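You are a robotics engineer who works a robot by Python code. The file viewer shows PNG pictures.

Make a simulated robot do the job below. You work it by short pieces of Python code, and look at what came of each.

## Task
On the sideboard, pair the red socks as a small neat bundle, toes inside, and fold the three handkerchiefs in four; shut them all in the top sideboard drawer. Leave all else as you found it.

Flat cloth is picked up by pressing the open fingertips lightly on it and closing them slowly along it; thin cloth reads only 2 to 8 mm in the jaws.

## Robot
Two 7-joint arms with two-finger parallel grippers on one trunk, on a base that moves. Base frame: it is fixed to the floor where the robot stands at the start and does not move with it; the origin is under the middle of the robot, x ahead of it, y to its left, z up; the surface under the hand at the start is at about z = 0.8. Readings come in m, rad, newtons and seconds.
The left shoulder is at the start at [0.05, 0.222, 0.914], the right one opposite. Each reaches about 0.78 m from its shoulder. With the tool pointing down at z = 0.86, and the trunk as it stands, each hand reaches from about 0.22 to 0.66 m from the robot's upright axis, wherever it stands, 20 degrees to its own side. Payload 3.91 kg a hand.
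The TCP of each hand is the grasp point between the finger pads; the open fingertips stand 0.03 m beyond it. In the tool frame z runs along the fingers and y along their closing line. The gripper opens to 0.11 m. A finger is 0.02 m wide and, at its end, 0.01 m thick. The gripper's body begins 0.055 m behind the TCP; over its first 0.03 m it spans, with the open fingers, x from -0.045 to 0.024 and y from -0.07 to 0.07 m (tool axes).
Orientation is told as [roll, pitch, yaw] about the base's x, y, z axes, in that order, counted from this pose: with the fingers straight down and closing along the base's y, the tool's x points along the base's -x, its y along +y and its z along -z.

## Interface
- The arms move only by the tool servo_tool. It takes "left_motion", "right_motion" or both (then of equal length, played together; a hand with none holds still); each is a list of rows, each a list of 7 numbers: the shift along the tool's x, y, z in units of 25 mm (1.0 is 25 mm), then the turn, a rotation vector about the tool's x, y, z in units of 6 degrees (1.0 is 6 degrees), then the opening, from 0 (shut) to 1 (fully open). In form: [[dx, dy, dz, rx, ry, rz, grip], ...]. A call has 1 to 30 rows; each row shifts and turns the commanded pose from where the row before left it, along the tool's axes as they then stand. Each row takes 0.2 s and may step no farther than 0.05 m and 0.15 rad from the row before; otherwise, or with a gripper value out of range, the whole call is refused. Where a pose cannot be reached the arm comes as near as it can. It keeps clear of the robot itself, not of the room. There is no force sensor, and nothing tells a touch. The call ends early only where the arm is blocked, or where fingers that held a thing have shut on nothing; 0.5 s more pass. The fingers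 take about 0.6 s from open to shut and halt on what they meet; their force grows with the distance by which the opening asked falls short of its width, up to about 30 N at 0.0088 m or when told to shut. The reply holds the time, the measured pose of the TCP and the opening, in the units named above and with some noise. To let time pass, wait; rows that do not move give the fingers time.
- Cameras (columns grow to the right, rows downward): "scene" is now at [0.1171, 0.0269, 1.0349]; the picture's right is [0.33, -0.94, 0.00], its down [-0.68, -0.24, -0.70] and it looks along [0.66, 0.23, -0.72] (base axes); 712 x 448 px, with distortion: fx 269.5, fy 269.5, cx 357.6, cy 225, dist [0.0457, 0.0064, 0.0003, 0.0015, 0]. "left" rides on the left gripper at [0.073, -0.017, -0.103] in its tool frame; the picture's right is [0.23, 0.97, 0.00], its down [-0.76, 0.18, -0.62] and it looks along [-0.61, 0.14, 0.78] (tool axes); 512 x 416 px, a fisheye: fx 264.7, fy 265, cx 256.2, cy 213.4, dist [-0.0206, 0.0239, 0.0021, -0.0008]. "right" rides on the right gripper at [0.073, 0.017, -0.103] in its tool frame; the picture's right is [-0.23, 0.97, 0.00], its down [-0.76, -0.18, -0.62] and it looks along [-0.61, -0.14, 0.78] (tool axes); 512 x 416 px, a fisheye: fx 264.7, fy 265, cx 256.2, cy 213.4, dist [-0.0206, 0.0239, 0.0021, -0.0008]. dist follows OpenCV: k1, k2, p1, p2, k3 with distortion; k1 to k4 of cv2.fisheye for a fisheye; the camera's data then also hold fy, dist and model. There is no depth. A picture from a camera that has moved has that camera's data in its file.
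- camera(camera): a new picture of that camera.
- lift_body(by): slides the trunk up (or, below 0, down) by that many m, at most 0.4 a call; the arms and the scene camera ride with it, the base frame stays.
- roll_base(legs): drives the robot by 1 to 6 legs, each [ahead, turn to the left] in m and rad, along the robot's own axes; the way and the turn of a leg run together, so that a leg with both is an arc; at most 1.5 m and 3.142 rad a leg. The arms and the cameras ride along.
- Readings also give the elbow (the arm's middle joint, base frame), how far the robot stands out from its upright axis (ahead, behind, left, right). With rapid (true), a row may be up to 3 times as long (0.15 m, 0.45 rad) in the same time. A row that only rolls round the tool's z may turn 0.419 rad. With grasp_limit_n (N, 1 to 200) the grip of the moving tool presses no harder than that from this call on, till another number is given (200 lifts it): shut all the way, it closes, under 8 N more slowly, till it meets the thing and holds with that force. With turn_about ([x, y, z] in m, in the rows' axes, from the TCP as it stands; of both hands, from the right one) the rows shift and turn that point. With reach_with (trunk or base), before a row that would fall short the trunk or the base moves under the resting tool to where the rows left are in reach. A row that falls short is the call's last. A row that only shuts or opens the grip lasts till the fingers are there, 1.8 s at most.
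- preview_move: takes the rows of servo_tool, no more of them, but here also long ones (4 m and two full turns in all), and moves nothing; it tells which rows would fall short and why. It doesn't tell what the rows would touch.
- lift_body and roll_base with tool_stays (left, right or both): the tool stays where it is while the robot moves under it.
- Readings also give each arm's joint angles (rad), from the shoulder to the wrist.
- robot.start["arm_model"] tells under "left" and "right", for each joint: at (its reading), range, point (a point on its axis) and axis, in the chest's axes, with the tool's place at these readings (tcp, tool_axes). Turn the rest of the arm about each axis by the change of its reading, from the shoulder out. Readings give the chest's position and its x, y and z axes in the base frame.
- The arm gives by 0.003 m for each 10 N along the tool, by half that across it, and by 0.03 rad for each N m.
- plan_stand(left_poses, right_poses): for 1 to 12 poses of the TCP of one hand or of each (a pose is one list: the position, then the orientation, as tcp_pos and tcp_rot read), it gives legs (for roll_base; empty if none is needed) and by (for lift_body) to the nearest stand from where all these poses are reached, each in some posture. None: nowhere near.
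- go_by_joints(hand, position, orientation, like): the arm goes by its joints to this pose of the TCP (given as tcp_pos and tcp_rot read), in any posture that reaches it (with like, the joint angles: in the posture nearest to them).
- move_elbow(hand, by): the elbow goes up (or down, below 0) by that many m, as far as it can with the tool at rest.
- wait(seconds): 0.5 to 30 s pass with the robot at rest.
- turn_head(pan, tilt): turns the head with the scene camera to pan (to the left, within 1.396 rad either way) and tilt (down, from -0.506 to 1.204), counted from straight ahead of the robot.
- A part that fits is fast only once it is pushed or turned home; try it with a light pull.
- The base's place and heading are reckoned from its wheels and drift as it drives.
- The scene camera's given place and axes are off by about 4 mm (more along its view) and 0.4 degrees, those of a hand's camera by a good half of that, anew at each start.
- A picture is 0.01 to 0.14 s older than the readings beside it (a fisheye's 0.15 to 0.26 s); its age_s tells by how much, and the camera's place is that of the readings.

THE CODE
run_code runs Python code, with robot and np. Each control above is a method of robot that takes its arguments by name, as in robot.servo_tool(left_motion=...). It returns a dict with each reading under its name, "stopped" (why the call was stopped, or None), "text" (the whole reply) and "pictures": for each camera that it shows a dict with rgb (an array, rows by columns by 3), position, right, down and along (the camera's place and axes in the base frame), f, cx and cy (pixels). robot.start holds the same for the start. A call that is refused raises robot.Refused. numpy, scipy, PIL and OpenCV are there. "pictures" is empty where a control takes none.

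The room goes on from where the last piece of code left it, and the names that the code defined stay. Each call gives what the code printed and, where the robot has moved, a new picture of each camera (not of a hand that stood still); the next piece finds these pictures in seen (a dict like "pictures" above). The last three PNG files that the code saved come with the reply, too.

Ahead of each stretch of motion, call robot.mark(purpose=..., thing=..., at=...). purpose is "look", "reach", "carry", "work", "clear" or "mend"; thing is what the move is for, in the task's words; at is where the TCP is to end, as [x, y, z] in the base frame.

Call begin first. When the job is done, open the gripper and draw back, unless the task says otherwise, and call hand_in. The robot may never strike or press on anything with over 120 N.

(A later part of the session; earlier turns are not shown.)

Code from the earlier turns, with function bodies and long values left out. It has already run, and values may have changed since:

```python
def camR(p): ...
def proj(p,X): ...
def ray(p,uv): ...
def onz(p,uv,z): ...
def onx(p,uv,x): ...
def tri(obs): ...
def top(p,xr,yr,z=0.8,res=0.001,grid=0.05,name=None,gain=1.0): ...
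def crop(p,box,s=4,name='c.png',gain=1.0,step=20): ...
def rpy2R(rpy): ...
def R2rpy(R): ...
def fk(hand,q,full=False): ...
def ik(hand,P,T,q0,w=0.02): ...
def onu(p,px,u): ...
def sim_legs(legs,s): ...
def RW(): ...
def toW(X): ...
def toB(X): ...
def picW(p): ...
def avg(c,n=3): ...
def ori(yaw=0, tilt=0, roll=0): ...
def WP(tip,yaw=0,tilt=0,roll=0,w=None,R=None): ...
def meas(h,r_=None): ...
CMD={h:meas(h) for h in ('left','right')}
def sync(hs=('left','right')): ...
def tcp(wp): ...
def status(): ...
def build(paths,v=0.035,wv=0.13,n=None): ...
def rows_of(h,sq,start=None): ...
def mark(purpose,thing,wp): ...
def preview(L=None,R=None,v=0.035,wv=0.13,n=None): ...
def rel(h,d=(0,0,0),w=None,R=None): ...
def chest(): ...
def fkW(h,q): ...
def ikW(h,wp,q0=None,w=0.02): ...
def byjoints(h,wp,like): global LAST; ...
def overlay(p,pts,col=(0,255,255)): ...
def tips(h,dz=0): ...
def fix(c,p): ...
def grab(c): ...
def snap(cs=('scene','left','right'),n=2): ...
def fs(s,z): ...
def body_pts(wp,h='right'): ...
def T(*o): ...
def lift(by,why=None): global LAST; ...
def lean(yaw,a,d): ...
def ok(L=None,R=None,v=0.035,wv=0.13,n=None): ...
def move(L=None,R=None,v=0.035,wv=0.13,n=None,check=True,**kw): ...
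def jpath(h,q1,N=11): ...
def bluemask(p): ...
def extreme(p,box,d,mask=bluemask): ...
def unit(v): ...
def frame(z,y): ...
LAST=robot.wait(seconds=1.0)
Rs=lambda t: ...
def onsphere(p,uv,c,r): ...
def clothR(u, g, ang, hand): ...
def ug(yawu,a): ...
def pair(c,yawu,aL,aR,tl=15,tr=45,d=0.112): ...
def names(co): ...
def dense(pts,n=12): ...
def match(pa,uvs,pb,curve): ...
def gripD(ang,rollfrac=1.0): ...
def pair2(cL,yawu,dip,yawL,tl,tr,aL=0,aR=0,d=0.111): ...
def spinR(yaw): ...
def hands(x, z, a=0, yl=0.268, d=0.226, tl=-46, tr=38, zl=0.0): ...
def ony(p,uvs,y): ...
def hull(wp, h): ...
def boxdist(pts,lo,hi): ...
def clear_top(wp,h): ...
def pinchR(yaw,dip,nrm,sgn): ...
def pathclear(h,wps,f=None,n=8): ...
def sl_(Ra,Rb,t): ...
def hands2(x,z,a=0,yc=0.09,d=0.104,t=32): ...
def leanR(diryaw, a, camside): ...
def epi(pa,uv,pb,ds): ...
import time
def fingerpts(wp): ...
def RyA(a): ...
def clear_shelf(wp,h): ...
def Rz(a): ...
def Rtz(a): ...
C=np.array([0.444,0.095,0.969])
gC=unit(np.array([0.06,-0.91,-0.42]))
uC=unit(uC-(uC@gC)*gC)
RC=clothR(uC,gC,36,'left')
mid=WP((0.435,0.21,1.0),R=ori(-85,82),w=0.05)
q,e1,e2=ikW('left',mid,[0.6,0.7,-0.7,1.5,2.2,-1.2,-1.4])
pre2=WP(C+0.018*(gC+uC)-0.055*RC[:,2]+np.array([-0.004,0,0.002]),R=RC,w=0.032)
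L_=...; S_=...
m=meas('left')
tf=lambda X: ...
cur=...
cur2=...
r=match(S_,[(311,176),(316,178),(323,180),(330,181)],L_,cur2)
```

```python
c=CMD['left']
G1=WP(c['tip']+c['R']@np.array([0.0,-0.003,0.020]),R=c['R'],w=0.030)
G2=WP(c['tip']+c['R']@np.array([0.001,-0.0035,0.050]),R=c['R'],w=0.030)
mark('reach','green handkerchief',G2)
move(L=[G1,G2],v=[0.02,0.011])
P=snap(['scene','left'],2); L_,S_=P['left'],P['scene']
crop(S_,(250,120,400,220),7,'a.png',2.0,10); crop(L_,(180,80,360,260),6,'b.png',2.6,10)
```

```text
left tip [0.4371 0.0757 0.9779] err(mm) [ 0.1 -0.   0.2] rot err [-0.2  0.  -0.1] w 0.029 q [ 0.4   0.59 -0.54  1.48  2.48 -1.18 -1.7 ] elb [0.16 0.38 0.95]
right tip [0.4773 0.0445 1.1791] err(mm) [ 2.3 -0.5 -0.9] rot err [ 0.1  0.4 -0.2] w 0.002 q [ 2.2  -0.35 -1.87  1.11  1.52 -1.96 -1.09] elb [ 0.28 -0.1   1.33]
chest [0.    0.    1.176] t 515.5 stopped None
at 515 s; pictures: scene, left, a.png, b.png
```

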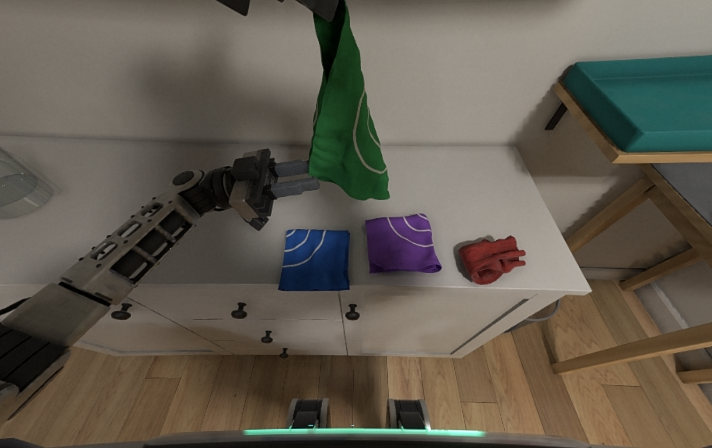

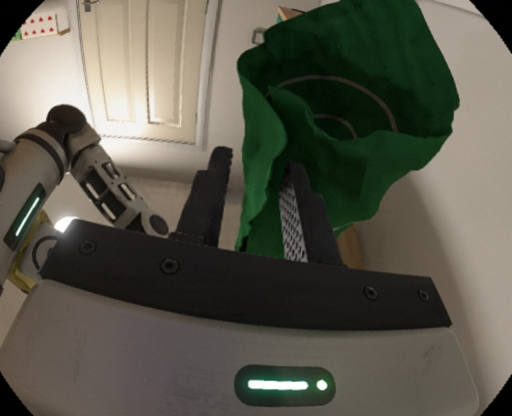

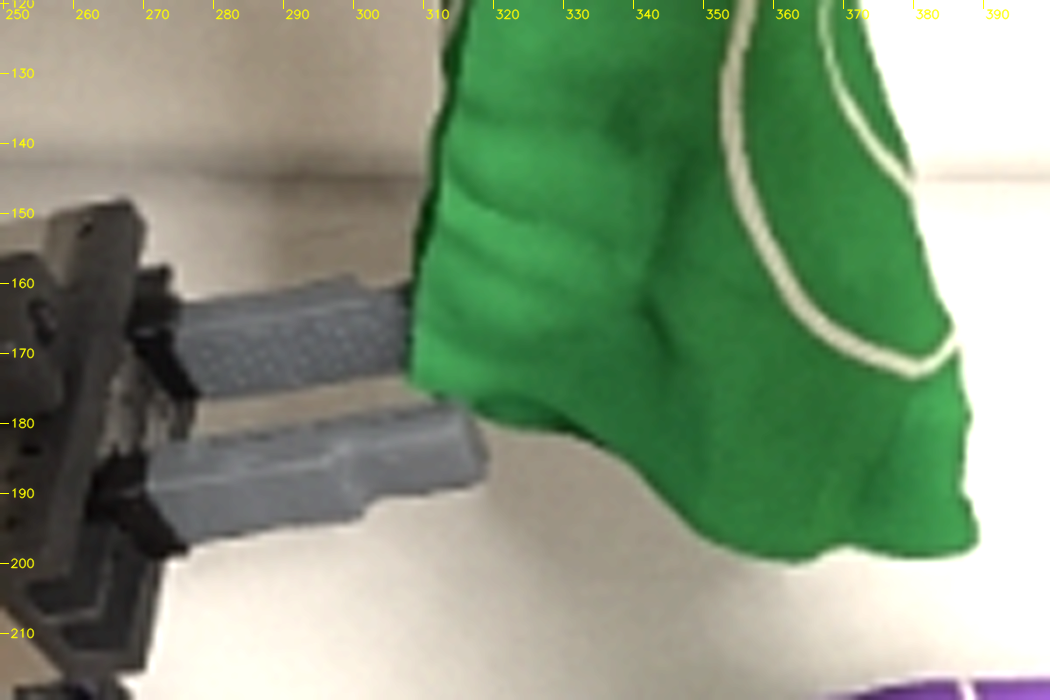

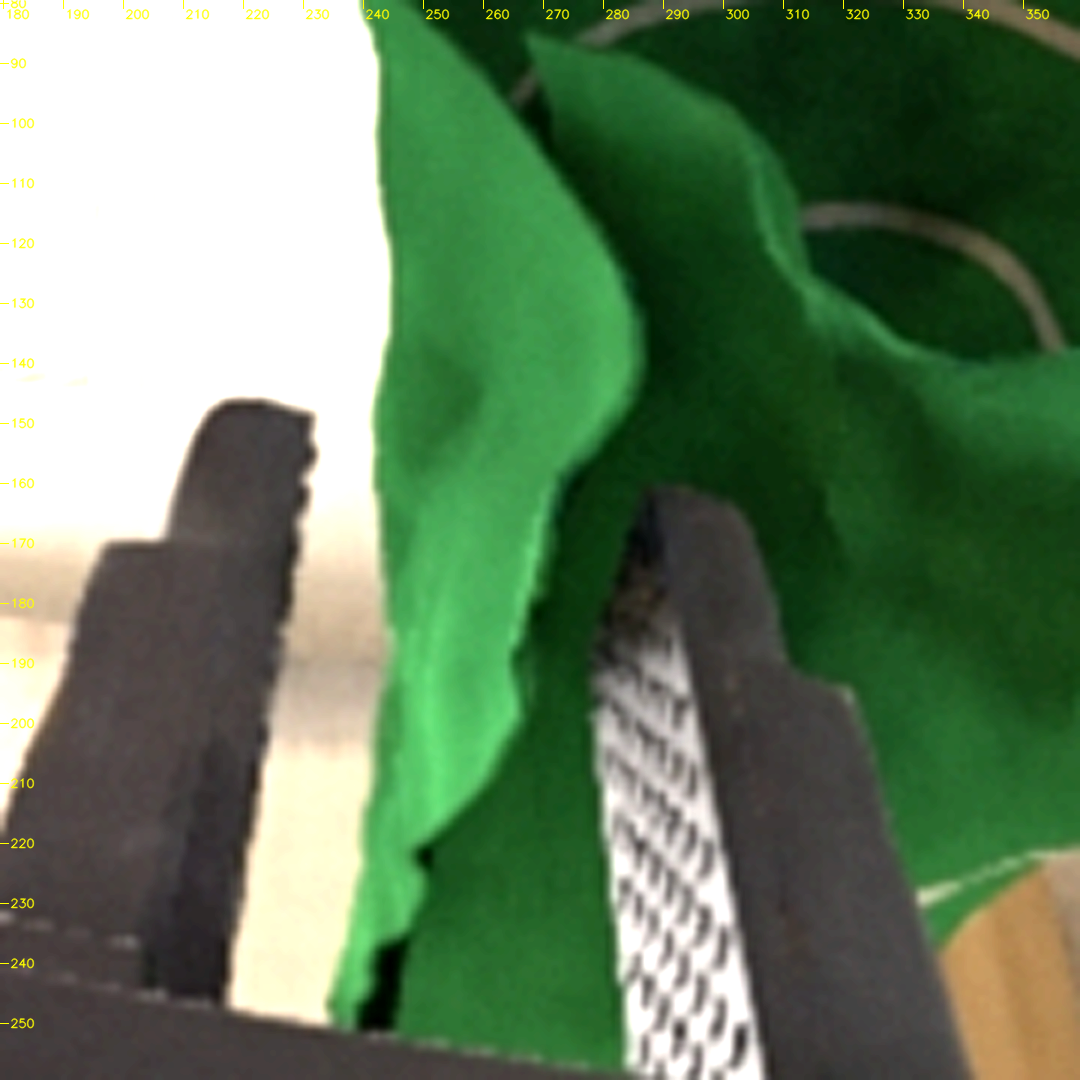

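```python
c=CMD['left']
G3=WP(c['tip']+c['R']@np.array([0.001,0.002,0.006]),R=c['R'],w=0.025)
G4=WP(c['tip']+c['R']@np.array([0.001,0.006,0.006]),R=c['R'],w=0.0)
move(L=[G3,G4,G4],n=[1,3,1])
P=snap(['scene','left'],2); L_,S_=P['left'],P['scene']
crop(S_,(250,120,400,220),7,'a.png',2.0,10); crop(L_,(180,80,360,260),5,'b.png',2.6,10)
```

```text
left tip [0.4434 0.0701 0.978 ] err(mm) [ 0.1  0.2 -0.1] rot err [-0.2  0.1 -0.2] w 0.002 q [ 0.42  0.56 -0.55  1.45  2.47 -1.18 -1.7 ] elb [0.16 0.38 0.95]
right tip [0.4774 0.0444 1.1791] err(mm) [ 2.4 -0.6 -0.9] rot err [ 0.1  0.4 -0.2] w 0.002 q [ 2.2  -0.35 -1.87  1.11  1.52 -1.96 -1.09] elb [ 0.28 -0.1   1.33]
chest [ 0.    -0.     1.176] t 516.6 stopped None
at 517 s; pictures: scene, left, a.png, b.png
```

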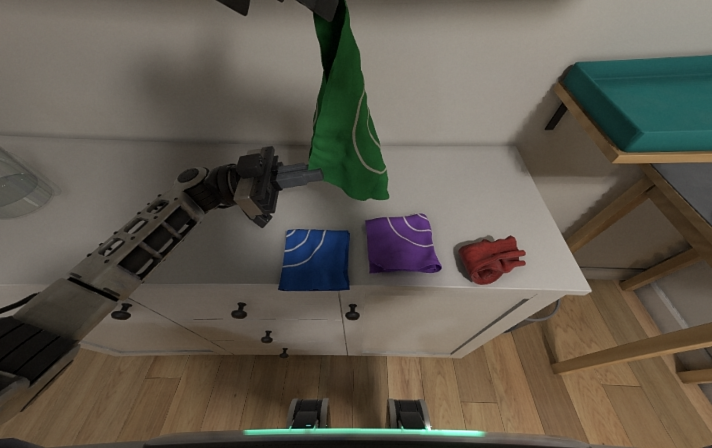

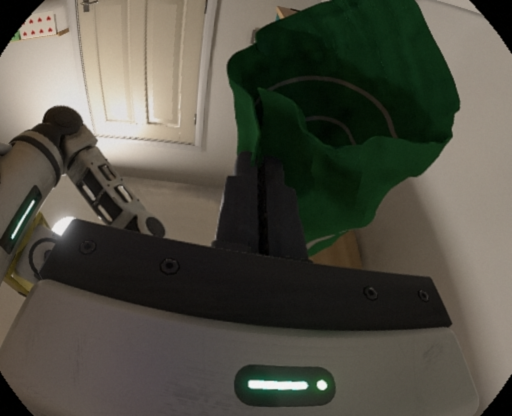

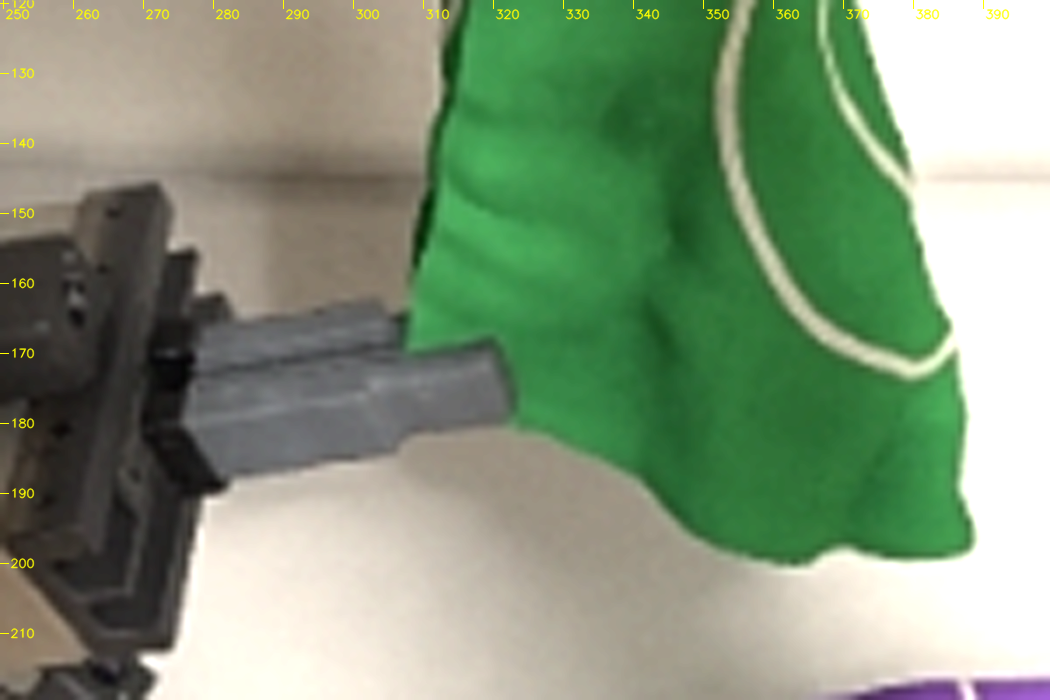

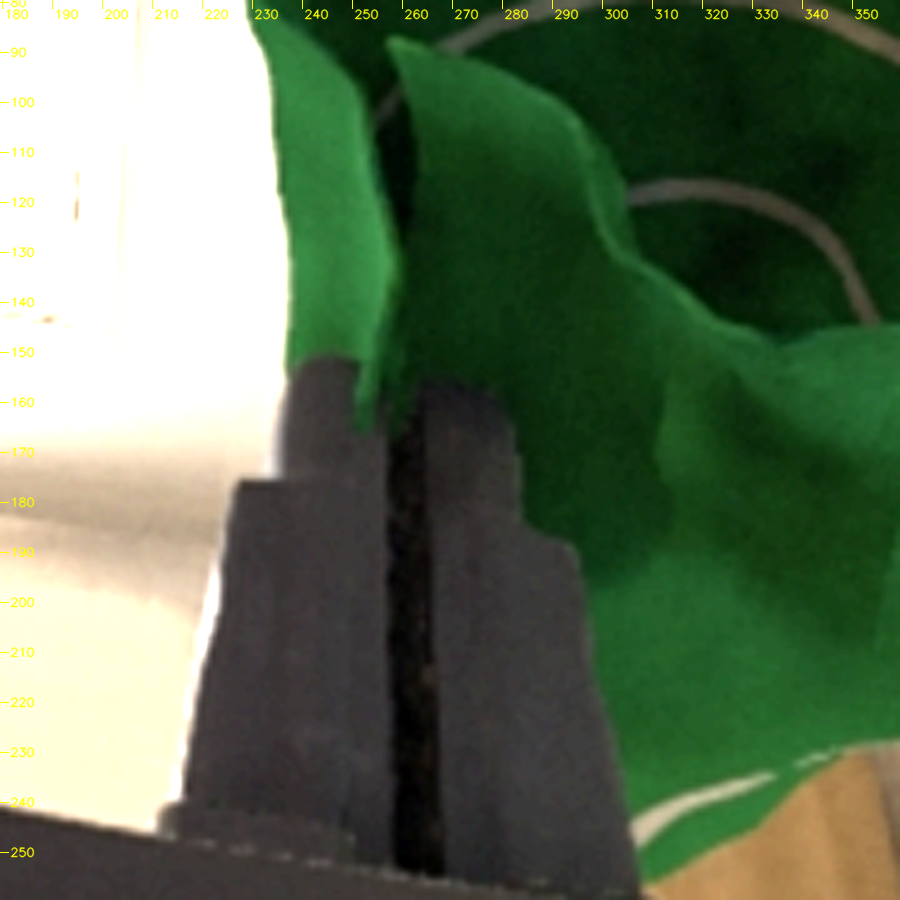

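```python
import linecache,re
ks=sorted([k for k in linecache.cache if re.fullmatch(r'code\d+',k)],key=lambda k:int(k[4:]))
def hands3(x,z,a=0,rho=160,yr=0.22,d=0.217,tl=34,tr=48):
    return WP((x,yr+d,z),R=RyA(a)@ori(-90,tl),w=0), WP((x,yr,z),R=RyA(a)@ori(90,tr)@Rtz(rho),w=0)
def clear_blue(wp,h): return boxdist(hull(wp,h),(0.305,0.02,0.797),(0.445,0.162,0.82)).min()
Rs_=[WP((0.455,0.085,1.18),R=RyA(44)@ori(90,-15)@Rtz(10),w=0),WP((0.425,0.13,1.175),R=RyA(40)@ori(90,12)@Rtz(78),w=0),WP((0.375,0.175,1.14),R=RyA(30)@ori(90,33)@Rtz(130),w=0),hands3(0.305,1.075,14,150)[1]]
Ls=[WP((0.42,0.15,1.0),R=ori(-88,92),w=0),WP((0.39,0.245,1.02),R=ori(-88,76),w=0),WP((0.35,0.36,1.06),R=RyA(8)@ori(-90,54),w=0),hands3(0.305,1.075,14,150)[0]]
rest=[hands3(0.28,1.01,6,150),hands3(0.29,0.955,2,152),hands3(0.36,0.895,-3,158),hands3(0.506,0.888,0,170),hands3(0.475,0.898,4,172),hands3(0.425,0.908,10,172),hands3(0.388,0.913,17,172),hands3(0.36,0.89,22,168),hands3(0.338,0.855,27,165),hands3(0.311,0.813,33,162)]
qL=np.array(LAST['left_joint angles']); qR=np.array(LAST['right_joint angles'])
for a,b in zip(Ls+[r_[0] for r_ in rest],Rs_+[r_[1] for r_ in rest]):
    qL,e1,_=ikW('left',a,qL); qR,e2,e3=ikW('right',b,qR); print(qL.round(2),qR.round(2),round(e1,4),round(e2,4),round(e3,2),np.linalg.norm(a['tip']-b['tip']).round(3),round(clear_blue(b,'right'),3),round(clear_top(b,'right'),3),round(clear_shelf(b,'right'),3))
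print(ok(L=Ls,R=Rs_,v=0.035,wv=0.145))
x=robot.preview_move(**{h+'_motion':rows_of(h,s) for h,s in build({'left':Ls+[r_[0] for r_ in rest],'right':Rs_+[r_[1] for r_ in rest]},0.15,0.5).items()}); print(x['text'][:600])
```

```text
[ 0.38  0.85 -0.47  1.6   2.51 -1.23 -1.55] [ 2.18 -0.17 -1.64  1.43  1.44 -1.78  0.23] 0.0 0.0 0.0 0.195 0.352 0.372 0.065
[ 0.35  1.19 -0.38  1.66  2.53 -1.35 -1.48] [ 1.97  0.01 -1.38  1.7   1.28 -1.59  1.44] 0.0 0.0 0.0 0.196 0.348 0.368 0.105
[ 0.01  1.29  0.31  1.65  2.26 -1.7  -1.43] [ 1.63  0.04 -1.2   1.88  1.14 -1.45  2.37] 0.0 0.0 0.0 0.203 0.313 0.332 0.131
[-0.2   1.2   0.84  1.75  1.94 -1.98 -1.44] [ 1.27 -0.   -1.2   1.99  0.98 -1.27  2.83] 0.0 0.0 0.0 0.217 0.249 0.265 0.201
[-0.36  1.12  0.84  1.78  1.87 -1.98 -1.48] [ 1.11  0.03 -1.3   2.01  0.92 -1.19  2.86] 0.0 0.0 0.0 0.217 0.188 0.204 0.239
[-0.36  1.13  0.66  1.71  1.8  -1.87 -1.56] [ 1.01  0.08 -1.35  1.92  0.92 -1.07  2.8 ] 0.0 0.0 0.0 0.217 0.135 0.148 0.25
[ 0.25  1.    0.1   1.37  1.54 -1.93 -1.62] [ 0.93  0.08 -1.3   1.59  1.15 -0.94  2.53] 0.0 0.0 0.0 0.217 0.082 0.086 0.243
[ 1.1   0.68 -0.32  0.44  1.12 -1.85 -2.  ] [ 1.05 -0.14 -1.08  0.87  1.42 -0.99  2.11] 0.0002 0.0 0.0 0.217 0.083 0.079 0.211
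[ 0.79  0.8  -0.16  0.9   1.27 -1.89 -1.84] [ 1.   -0.04 -1.14  1.16  1.28 -0.95  2.33] 0.0 0.0 0.0 0.217 0.088 0.089 0.205
[ 0.42  0.87  0.13  1.29  1.39 -1.88 -1.76] [ 0.92  0.04 -1.19  1.48  1.02 -0.95  2.58] 0.0 0.0 0.0 0.217 0.093 0.098 0.219
[ 0.15  0.84  0.41  1.51  1.42 -1.86 -1.78] [ 0.86  0.07 -1.23  1.68  0.77 -0.98  2.72] 0.0 0.0 0.0 0.217 0.09 0.102 0.247
[-0.04  0.75  0.58  1.62  1.41 -1.82 -1.89] [ 0.78  0.09 -1.32  1.77  0.57 -0.95  2.73] 0.0 0.0 0.0 0.217 0.06 0.079 0.294
[-0.17  0.65  0.67  1.65  1.39 -1.74 -2.05] [ 0.69  0.11 -1.4   1.78  0.35 -0.89  2.73] 0.0 0.0 0.0 0.217 0.029 0.044 0.347
[-0.28  0.53  0.75  1.63  1.39 -1.66 -2.27] [ 0.56  0.11 -1.48  1.75  0.06 -0.81  2.73] 0.0 0.0 0.0 0.217 0.012 0.008 0.413
True
every row is in reach
at 517 s; pictures: scene
```

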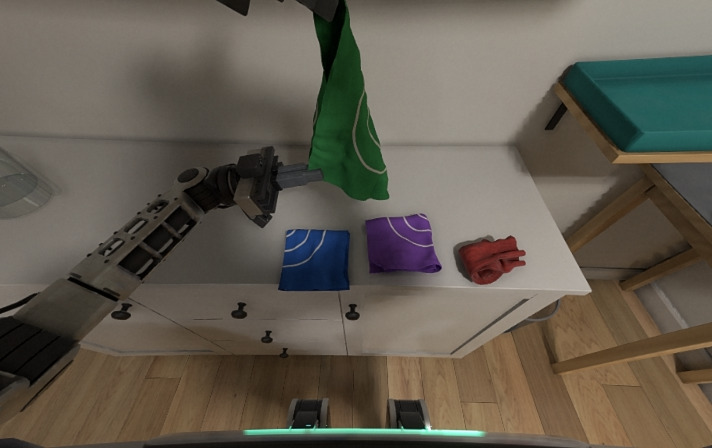

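```python
def hands3(x,z,a=0,rho=160,yr=0.22,d=0.217,tl=25,tr=48):
    return WP((x,yr+d,z),R=RyA(a)@ori(-90,tl),w=0), WP((x,yr,z),R=RyA(a)@ori(90,tr)@Rtz(rho),w=0)
Ls[2]=WP((0.35,0.36,1.06),R=RyA(8)@ori(-90,50),w=0); Ls[3]=hands3(0.30,1.075,14,150)[0]; Rs_[3]=hands3(0.30,1.075,14,150)[1]
if ok(L=Ls,R=Rs_,v=0.035,wv=0.145):
    mark('work','green handkerchief',Rs_[-1])
    move(L=Ls,R=Rs_,v=0.035,wv=0.145)
    time.sleep(1.0)
    P=snap(n=1); S_,L_,R_=P['scene'],P['left'],P['right']
    crop(S_,(0,100,330,420),3,'a.png',1.8,20)
```

```text
left tip [0.2993 0.4368 1.0752] err(mm) [-0.7 -0.2  0.2] rot err [ 0.1  0.3 -0. ] w 0.002 q [ 0.6   2.12 -0.7   1.86  2.47 -1.27 -1.84] elb [-0.03  0.48  1.3 ]
right tip [0.3019 0.2203 1.0758] err(mm) [1.9 0.3 0.8] rot err [ 0.   0.6 -0.2] w 0.002 q [ 1.56  0.07 -1.41  1.99  1.11 -1.01  3.01] elb [ 0.35 -0.21  1.18]
chest [ 0.    -0.     1.175] t 524.0 stopped None
at 525 s; pictures: scene, right, left, a.png
```

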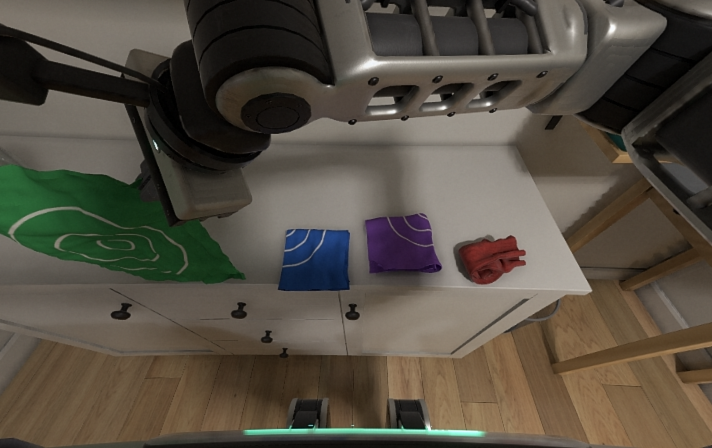

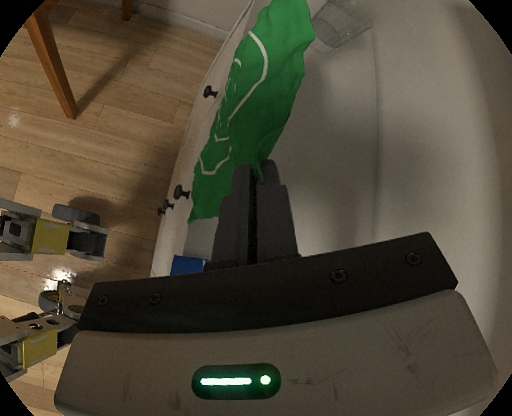

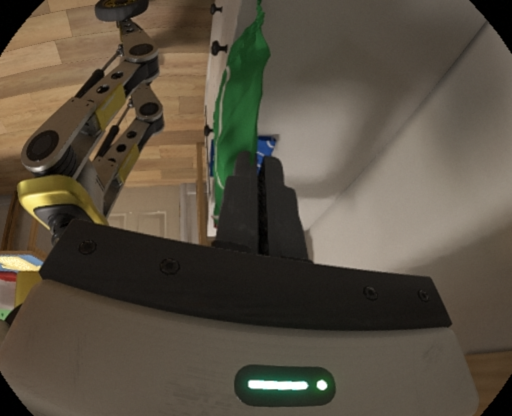

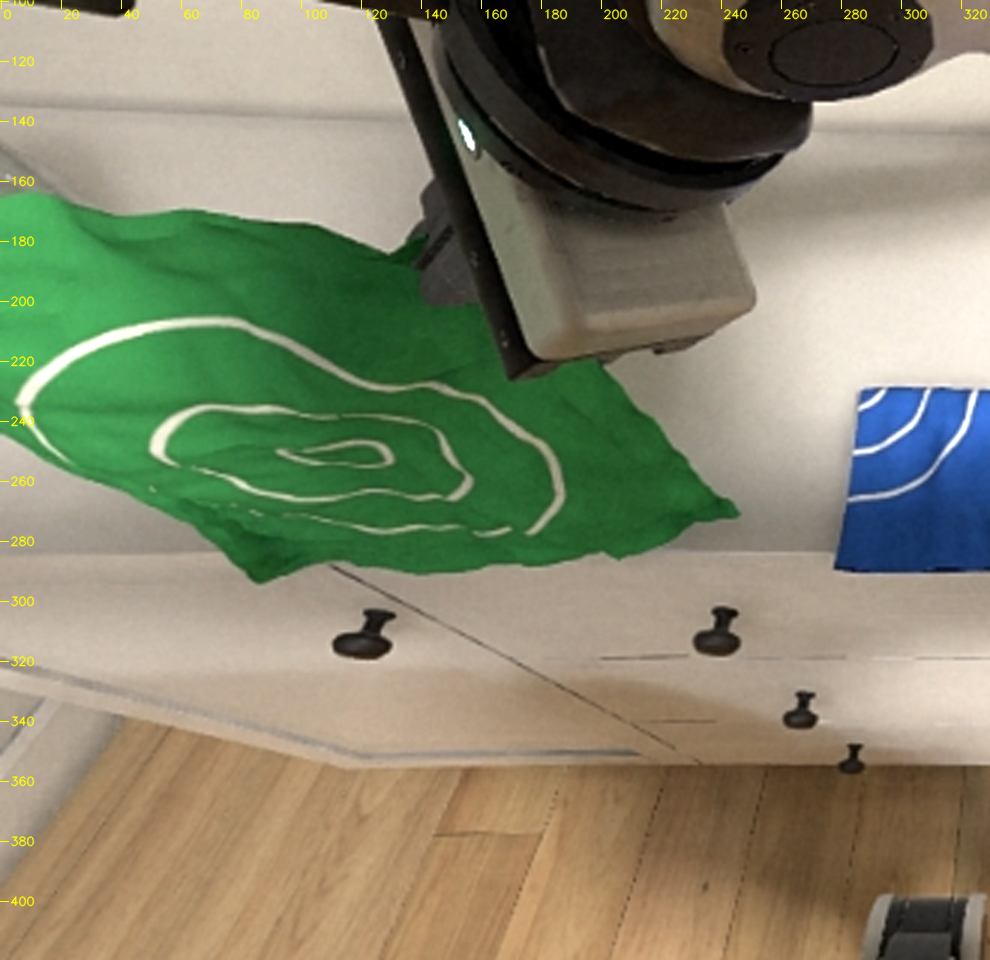

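```python
T((S_,(245.5,271)),(R_,(219,214))); T((S_,(245.5,271)),(R_,(191,220))); print(onz(S_,(245.5,271),0.835),onz(S_,(86,293),0.835))
seq=[hands3(0.262,1.065,4,140),hands3(0.265,1.0,2,142),hands3(0.29,0.955,0,146),hands3(0.36,0.895,-4,155),hands3(0.49,0.89,0,168)]
rest=[hands3(0.506,0.888,0,170),hands3(0.475,0.898,4,170),hands3(0.425,0.908,10,168),hands3(0.388,0.913,17,162),hands3(0.36,0.89,22,158),hands3(0.338,0.855,27,155),hands3(0.311,0.813,33,152)]
x=robot.preview_move(**{h+'_motion':rows_of(h,s) for h,s in build({'left':[r_[0] for r_ in seq+rest],'right':[r_[1] for r_ in seq+rest]},0.06,0.4).items()}); print(x['text'][:600])
print(ok(L=[s_[0] for s_ in seq],R=[s_[1] for s_ in seq],v=0.03,wv=0.12))
```

```text
[0.3726 0.2468 0.753 ] [0.0052 0.0052]
[0.3158 0.2068 0.8518] [0.0059 0.0059]
[[0.32856977 0.21109659 0.835     ]] [[0.2860592  0.46068005 0.835     ]]
every row is in reach
True
at 528 s; pictures: scene
```

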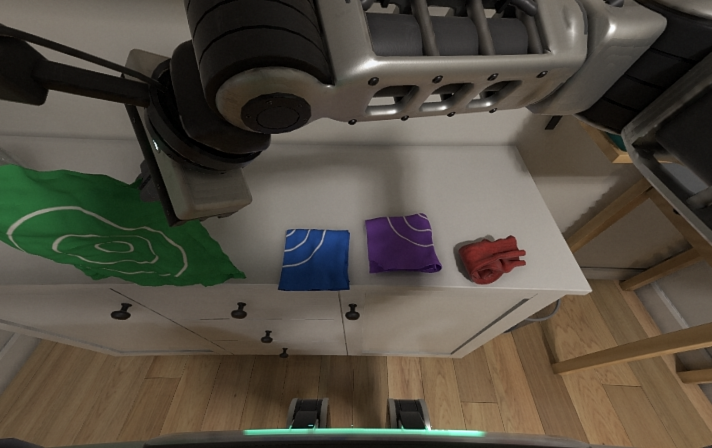

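```python
mark('work','green handkerchief',seq[-1][1])
move(L=[s_[0] for s_ in seq],R=[s_[1] for s_ in seq],v=[0.02,0.025,0.025,0.03,0.03],wv=0.12)
P=snap(n=2); S_,L_,R_=P['scene'],P['left'],P['right']
top(S_,(0.26,0.56),(0.12,0.52),0.8,0.0004,0.02,'c1.png',1.6)
crop(L_,(100,0,400,280),3,'c2.png',1.8,20)
crop(R_,(20,0,330,300),3,'c3.png',1.8,20)
```

```text
left tip [0.4897 0.437  0.8903] err(mm) [-0.3 -0.   0.3] rot err [ 0.4  0.2 -0.3] w 0.002 q [ 0.97  0.87 -0.62  0.88  1.41 -1.75 -1.74] elb [0.21 0.45 1.08]
right tip [0.4911 0.2201 0.89  ] err(mm) [1.1 0.1 0. ] rot err [ 0.3  0.  -0.2] w 0.002 q [ 1.07 -0.08 -1.2   0.99  1.48 -0.92  2.16] elb [ 0.32 -0.17  1.04]
chest [-0.    -0.     1.176] t 532.0 stopped None
at 532 s; pictures: scene, right, left, c1.png, c2.png, c3.png
```

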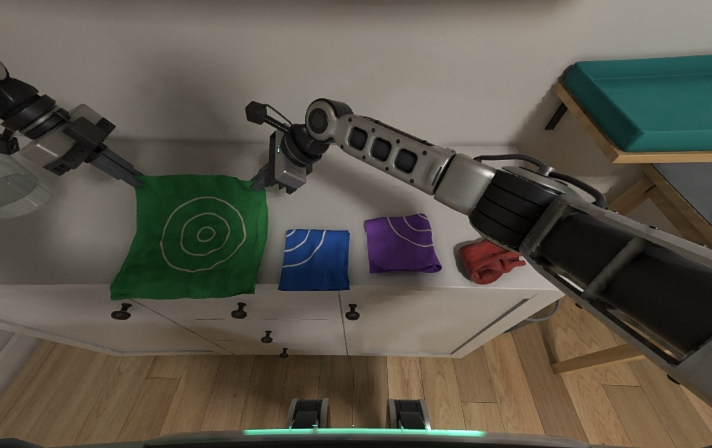

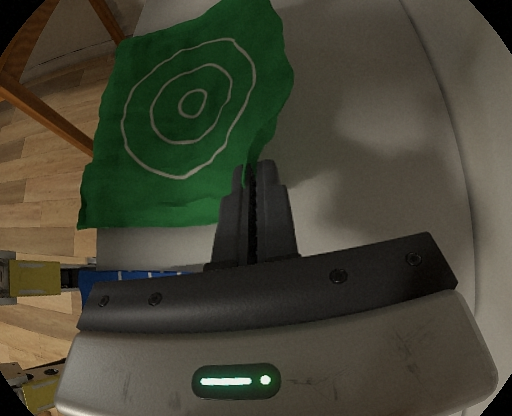

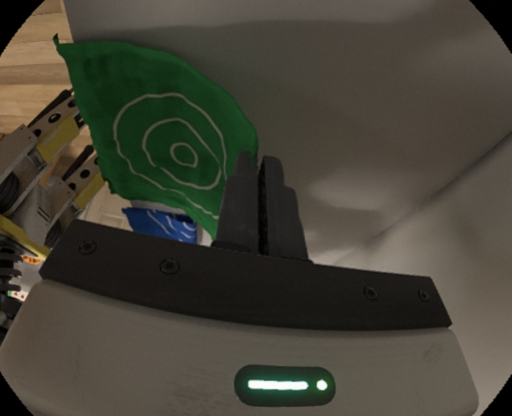

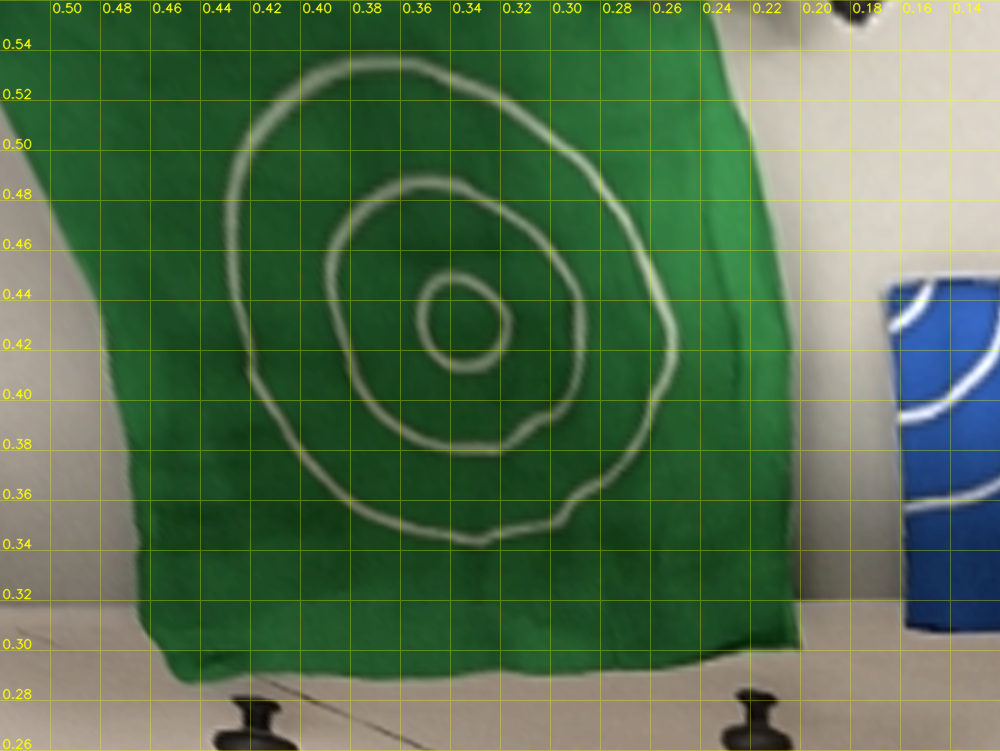

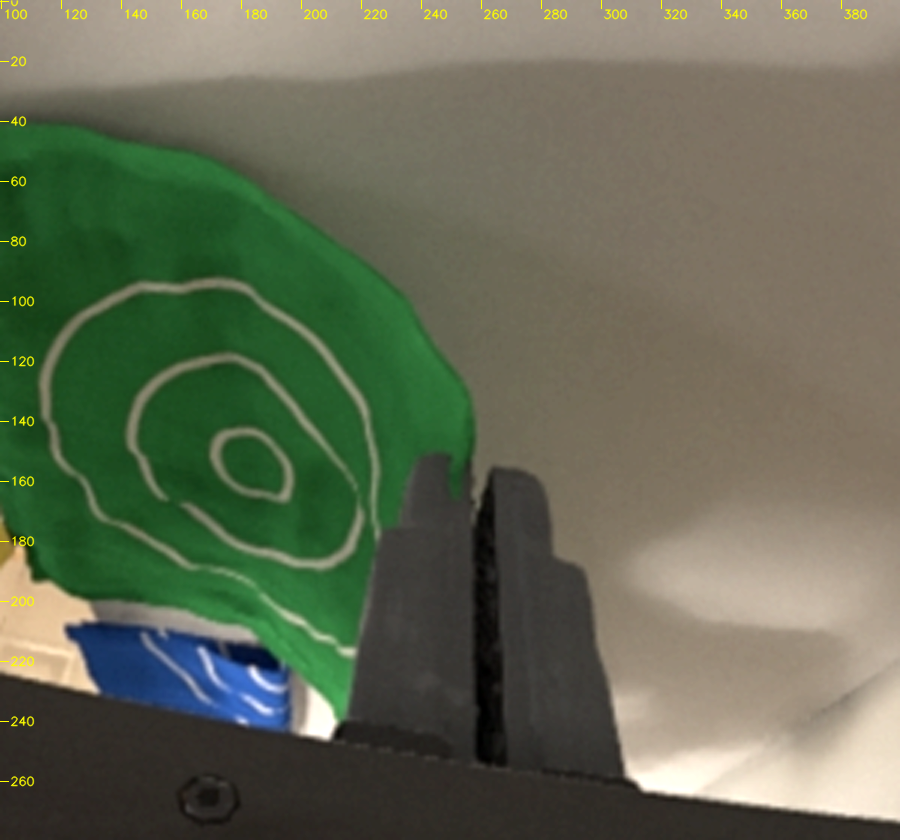

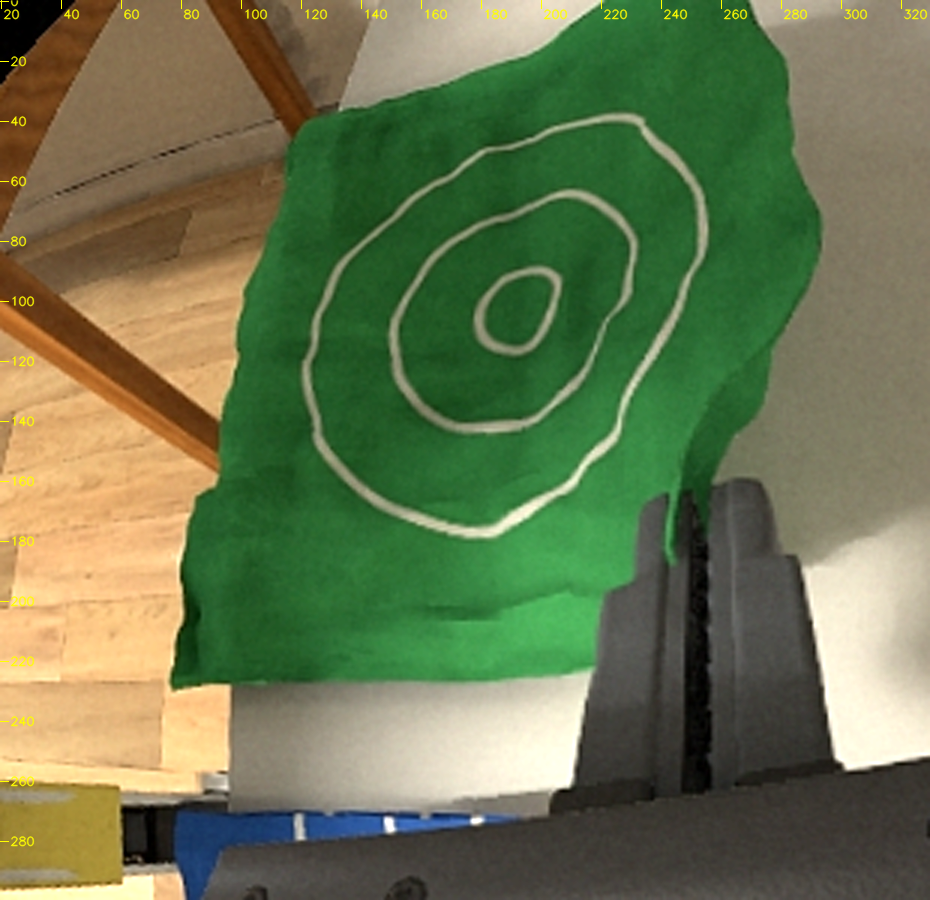

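```python
crop(S_,(95,265,275,315),6,'c2.png',1.8,10)
seq=[hands3(0.500,0.888,0,170),hands3(0.472,0.899,4,170),hands3(0.425,0.910,10,168),hands3(0.388,0.914,17,162),hands3(0.36,0.892,22,158),hands3(0.338,0.857,27,155)]
if ok(L=[s_[0] for s_ in seq],R=[s_[1] for s_ in seq],v=0.018,wv=0.1):
    mark('work','green handkerchief',seq[-1][1])
    move(L=[s_[0] for s_ in seq],R=[s_[1] for s_ in seq],v=[0.012,0.018,0.018,0.016,0.014,0.014],wv=0.1)
    P=snap(n=2); S_,L_,R_=P['scene'],P['left'],P['right']
    top(S_,(0.26,0.50),(0.12,0.52),0.8,0.0004,0.02,'c1.png',1.6)
    crop(L_,(140,0,420,280),3,'c2.png',1.8,20)
    crop(R_,(100,0,400,300),3,'c3.png',1.8,20)
```

```text
left tip [0.3378 0.4375 0.8572] err(mm) [-0.2  0.5  0.2] rot err [0.4 0.  0. ] w 0.002 q [ 0.23  1.82 -0.97  1.81  2.61 -0.52 -2.41] elb [0.04 0.52 1.23]
right tip [0.3386 0.2204 0.8577] err(mm) [0.6 0.4 0.7] rot err [ 0.   0.4 -0. ] w 0.002 q [ 0.74  0.11 -1.44  1.78  0.36 -0.88  2.61] elb [ 0.26 -0.23  0.96]
chest [ 0.    -0.     1.175] t 536.0 stopped None
at 536 s; pictures: scene, right, left, c1.png, c2.png, c3.png
```

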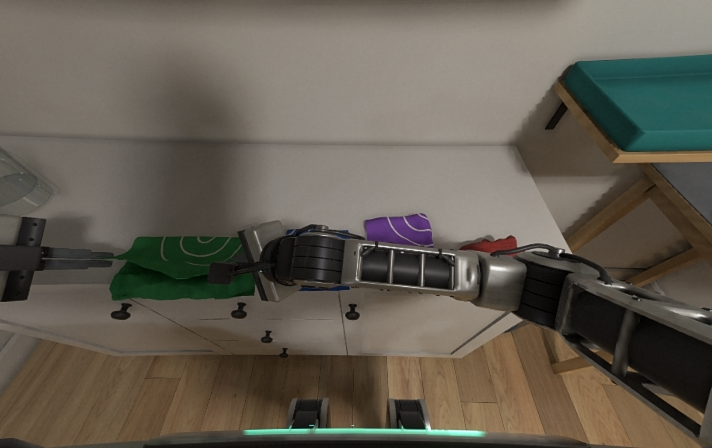

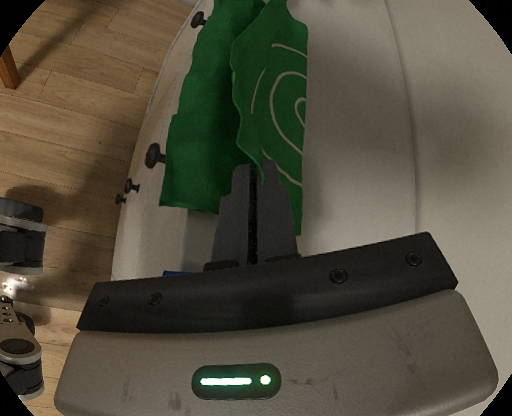

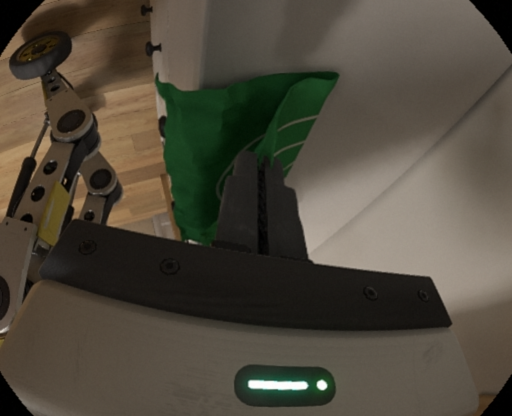

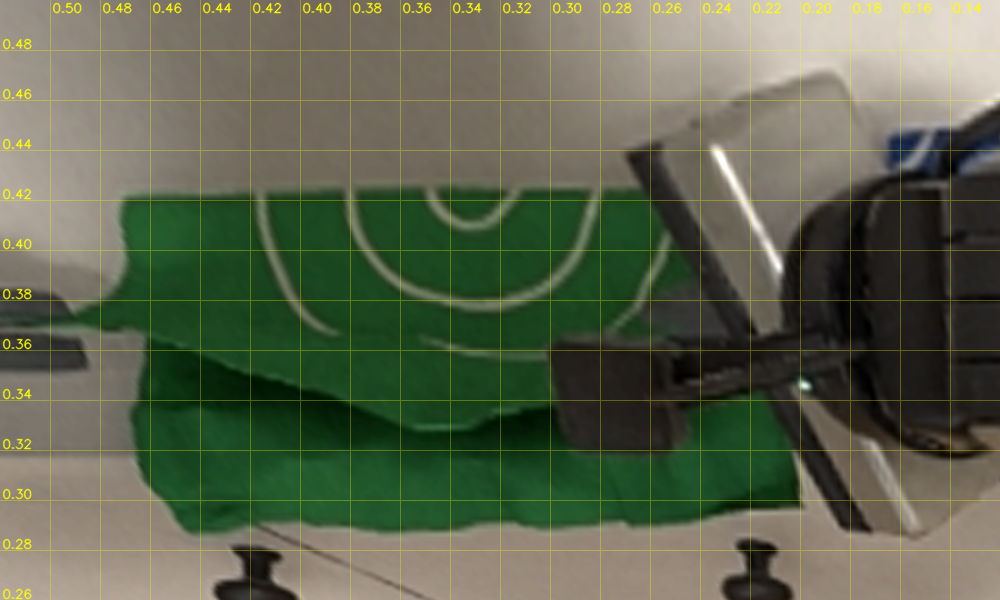

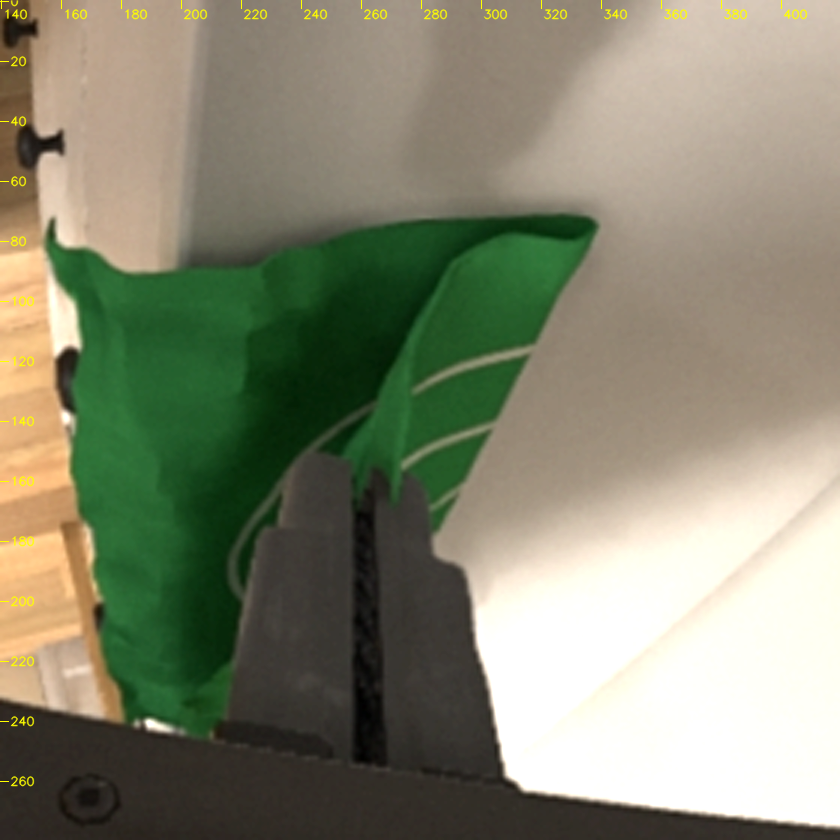

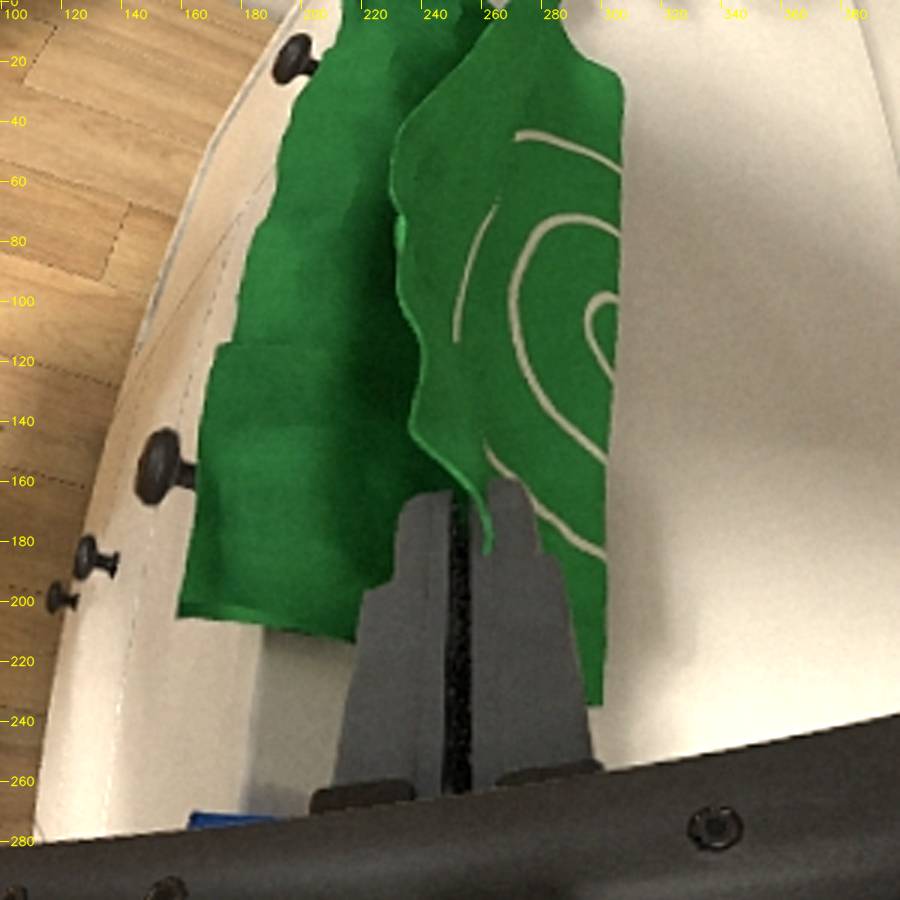

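```python
a1=hands3(0.321,0.834,30,154,yr=0.221,d=0.220); a2=hands3(0.311,0.815,33,154,yr=0.221,d=0.221); a1[0]['tip'][0]=0.319; a2[0]['tip'][0]=0.307; a2[0]['tip'][2]=0.812
b1=[WP(x['tip']-0.004*x['R'][:,2]+np.array([0,0,0.003]),R=x['R'],w=0.016) for x in a2]
b2=[WP(x['tip']-0.045*x['R'][:,2]+np.array([-0.008,0,0.004]),R=x['R'],w=0.03) for x in a2]
print(pathclear('right',[a1[1],a2[1],b1[1],b2[1]]),pathclear('right',[a1[1],a2[1],b1[1],b2[1]],clear_blue),pathclear('left',[a1[0],a2[0],b1[0],b2[0]]))
if ok(L=[a1[0],a2[0],b1[0],b2[0]],R=[a1[1],a2[1],b1[1],b2[1]],v=0.014,wv=0.1):
    mark('work','green handkerchief',a2[1])
    move(L=[a1[0],a2[0]],R=[a1[1],a2[1]],v=0.014,wv=0.1,quiet=True)
    mark('clear','green handkerchief',b2[1])
    move(L=[b1[0]],R=[b1[1]],quiet=True)
    move(L=[b2[0]],R=[b2[1]],v=0.015)
    P=snap(n=2); S_,L_,R_=P['scene'],P['left'],P['right']
    top(S_,(0.26,0.50),(0.12,0.52),0.8,0.0004,0.02,'c1.png',1.6)
    crop(L_,(140,0,420,280),3,'c2.png',1.8,20)
    crop(R_,(130,0,400,300),3,'c3.png',1.8,20)
```

```text
[0.0231, 0.0077, 0.0084, 0.0161] [0.0153, 0.0108, 0.0113, 0.0193] [0.0262, 0.0129, 0.0139, 0.0268]
left tip [0.2764 0.4616 0.8501] err(mm) [-0.4  0.5 -0.1] rot err [0.1 0.  0.1] w 0.0299 q [ 0.9   1.92 -1.71  1.84  2.75 -0.56 -2.78] elb [-0.03  0.51  1.22]
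right tip [0.2872 0.1879 0.8449] err(mm) [0.6 0.4 0.7] rot err [ 0.1  0.3 -0.2] w 0.0299 q [ 0.53  0.21 -1.46  1.98  0.06 -0.95  2.58] elb [ 0.21 -0.26  0.92]
chest [0.    0.    1.175] t 540.9 stopped None
at 541 s; pictures: scene, right, left, c1.png, c2.png, c3.png
```

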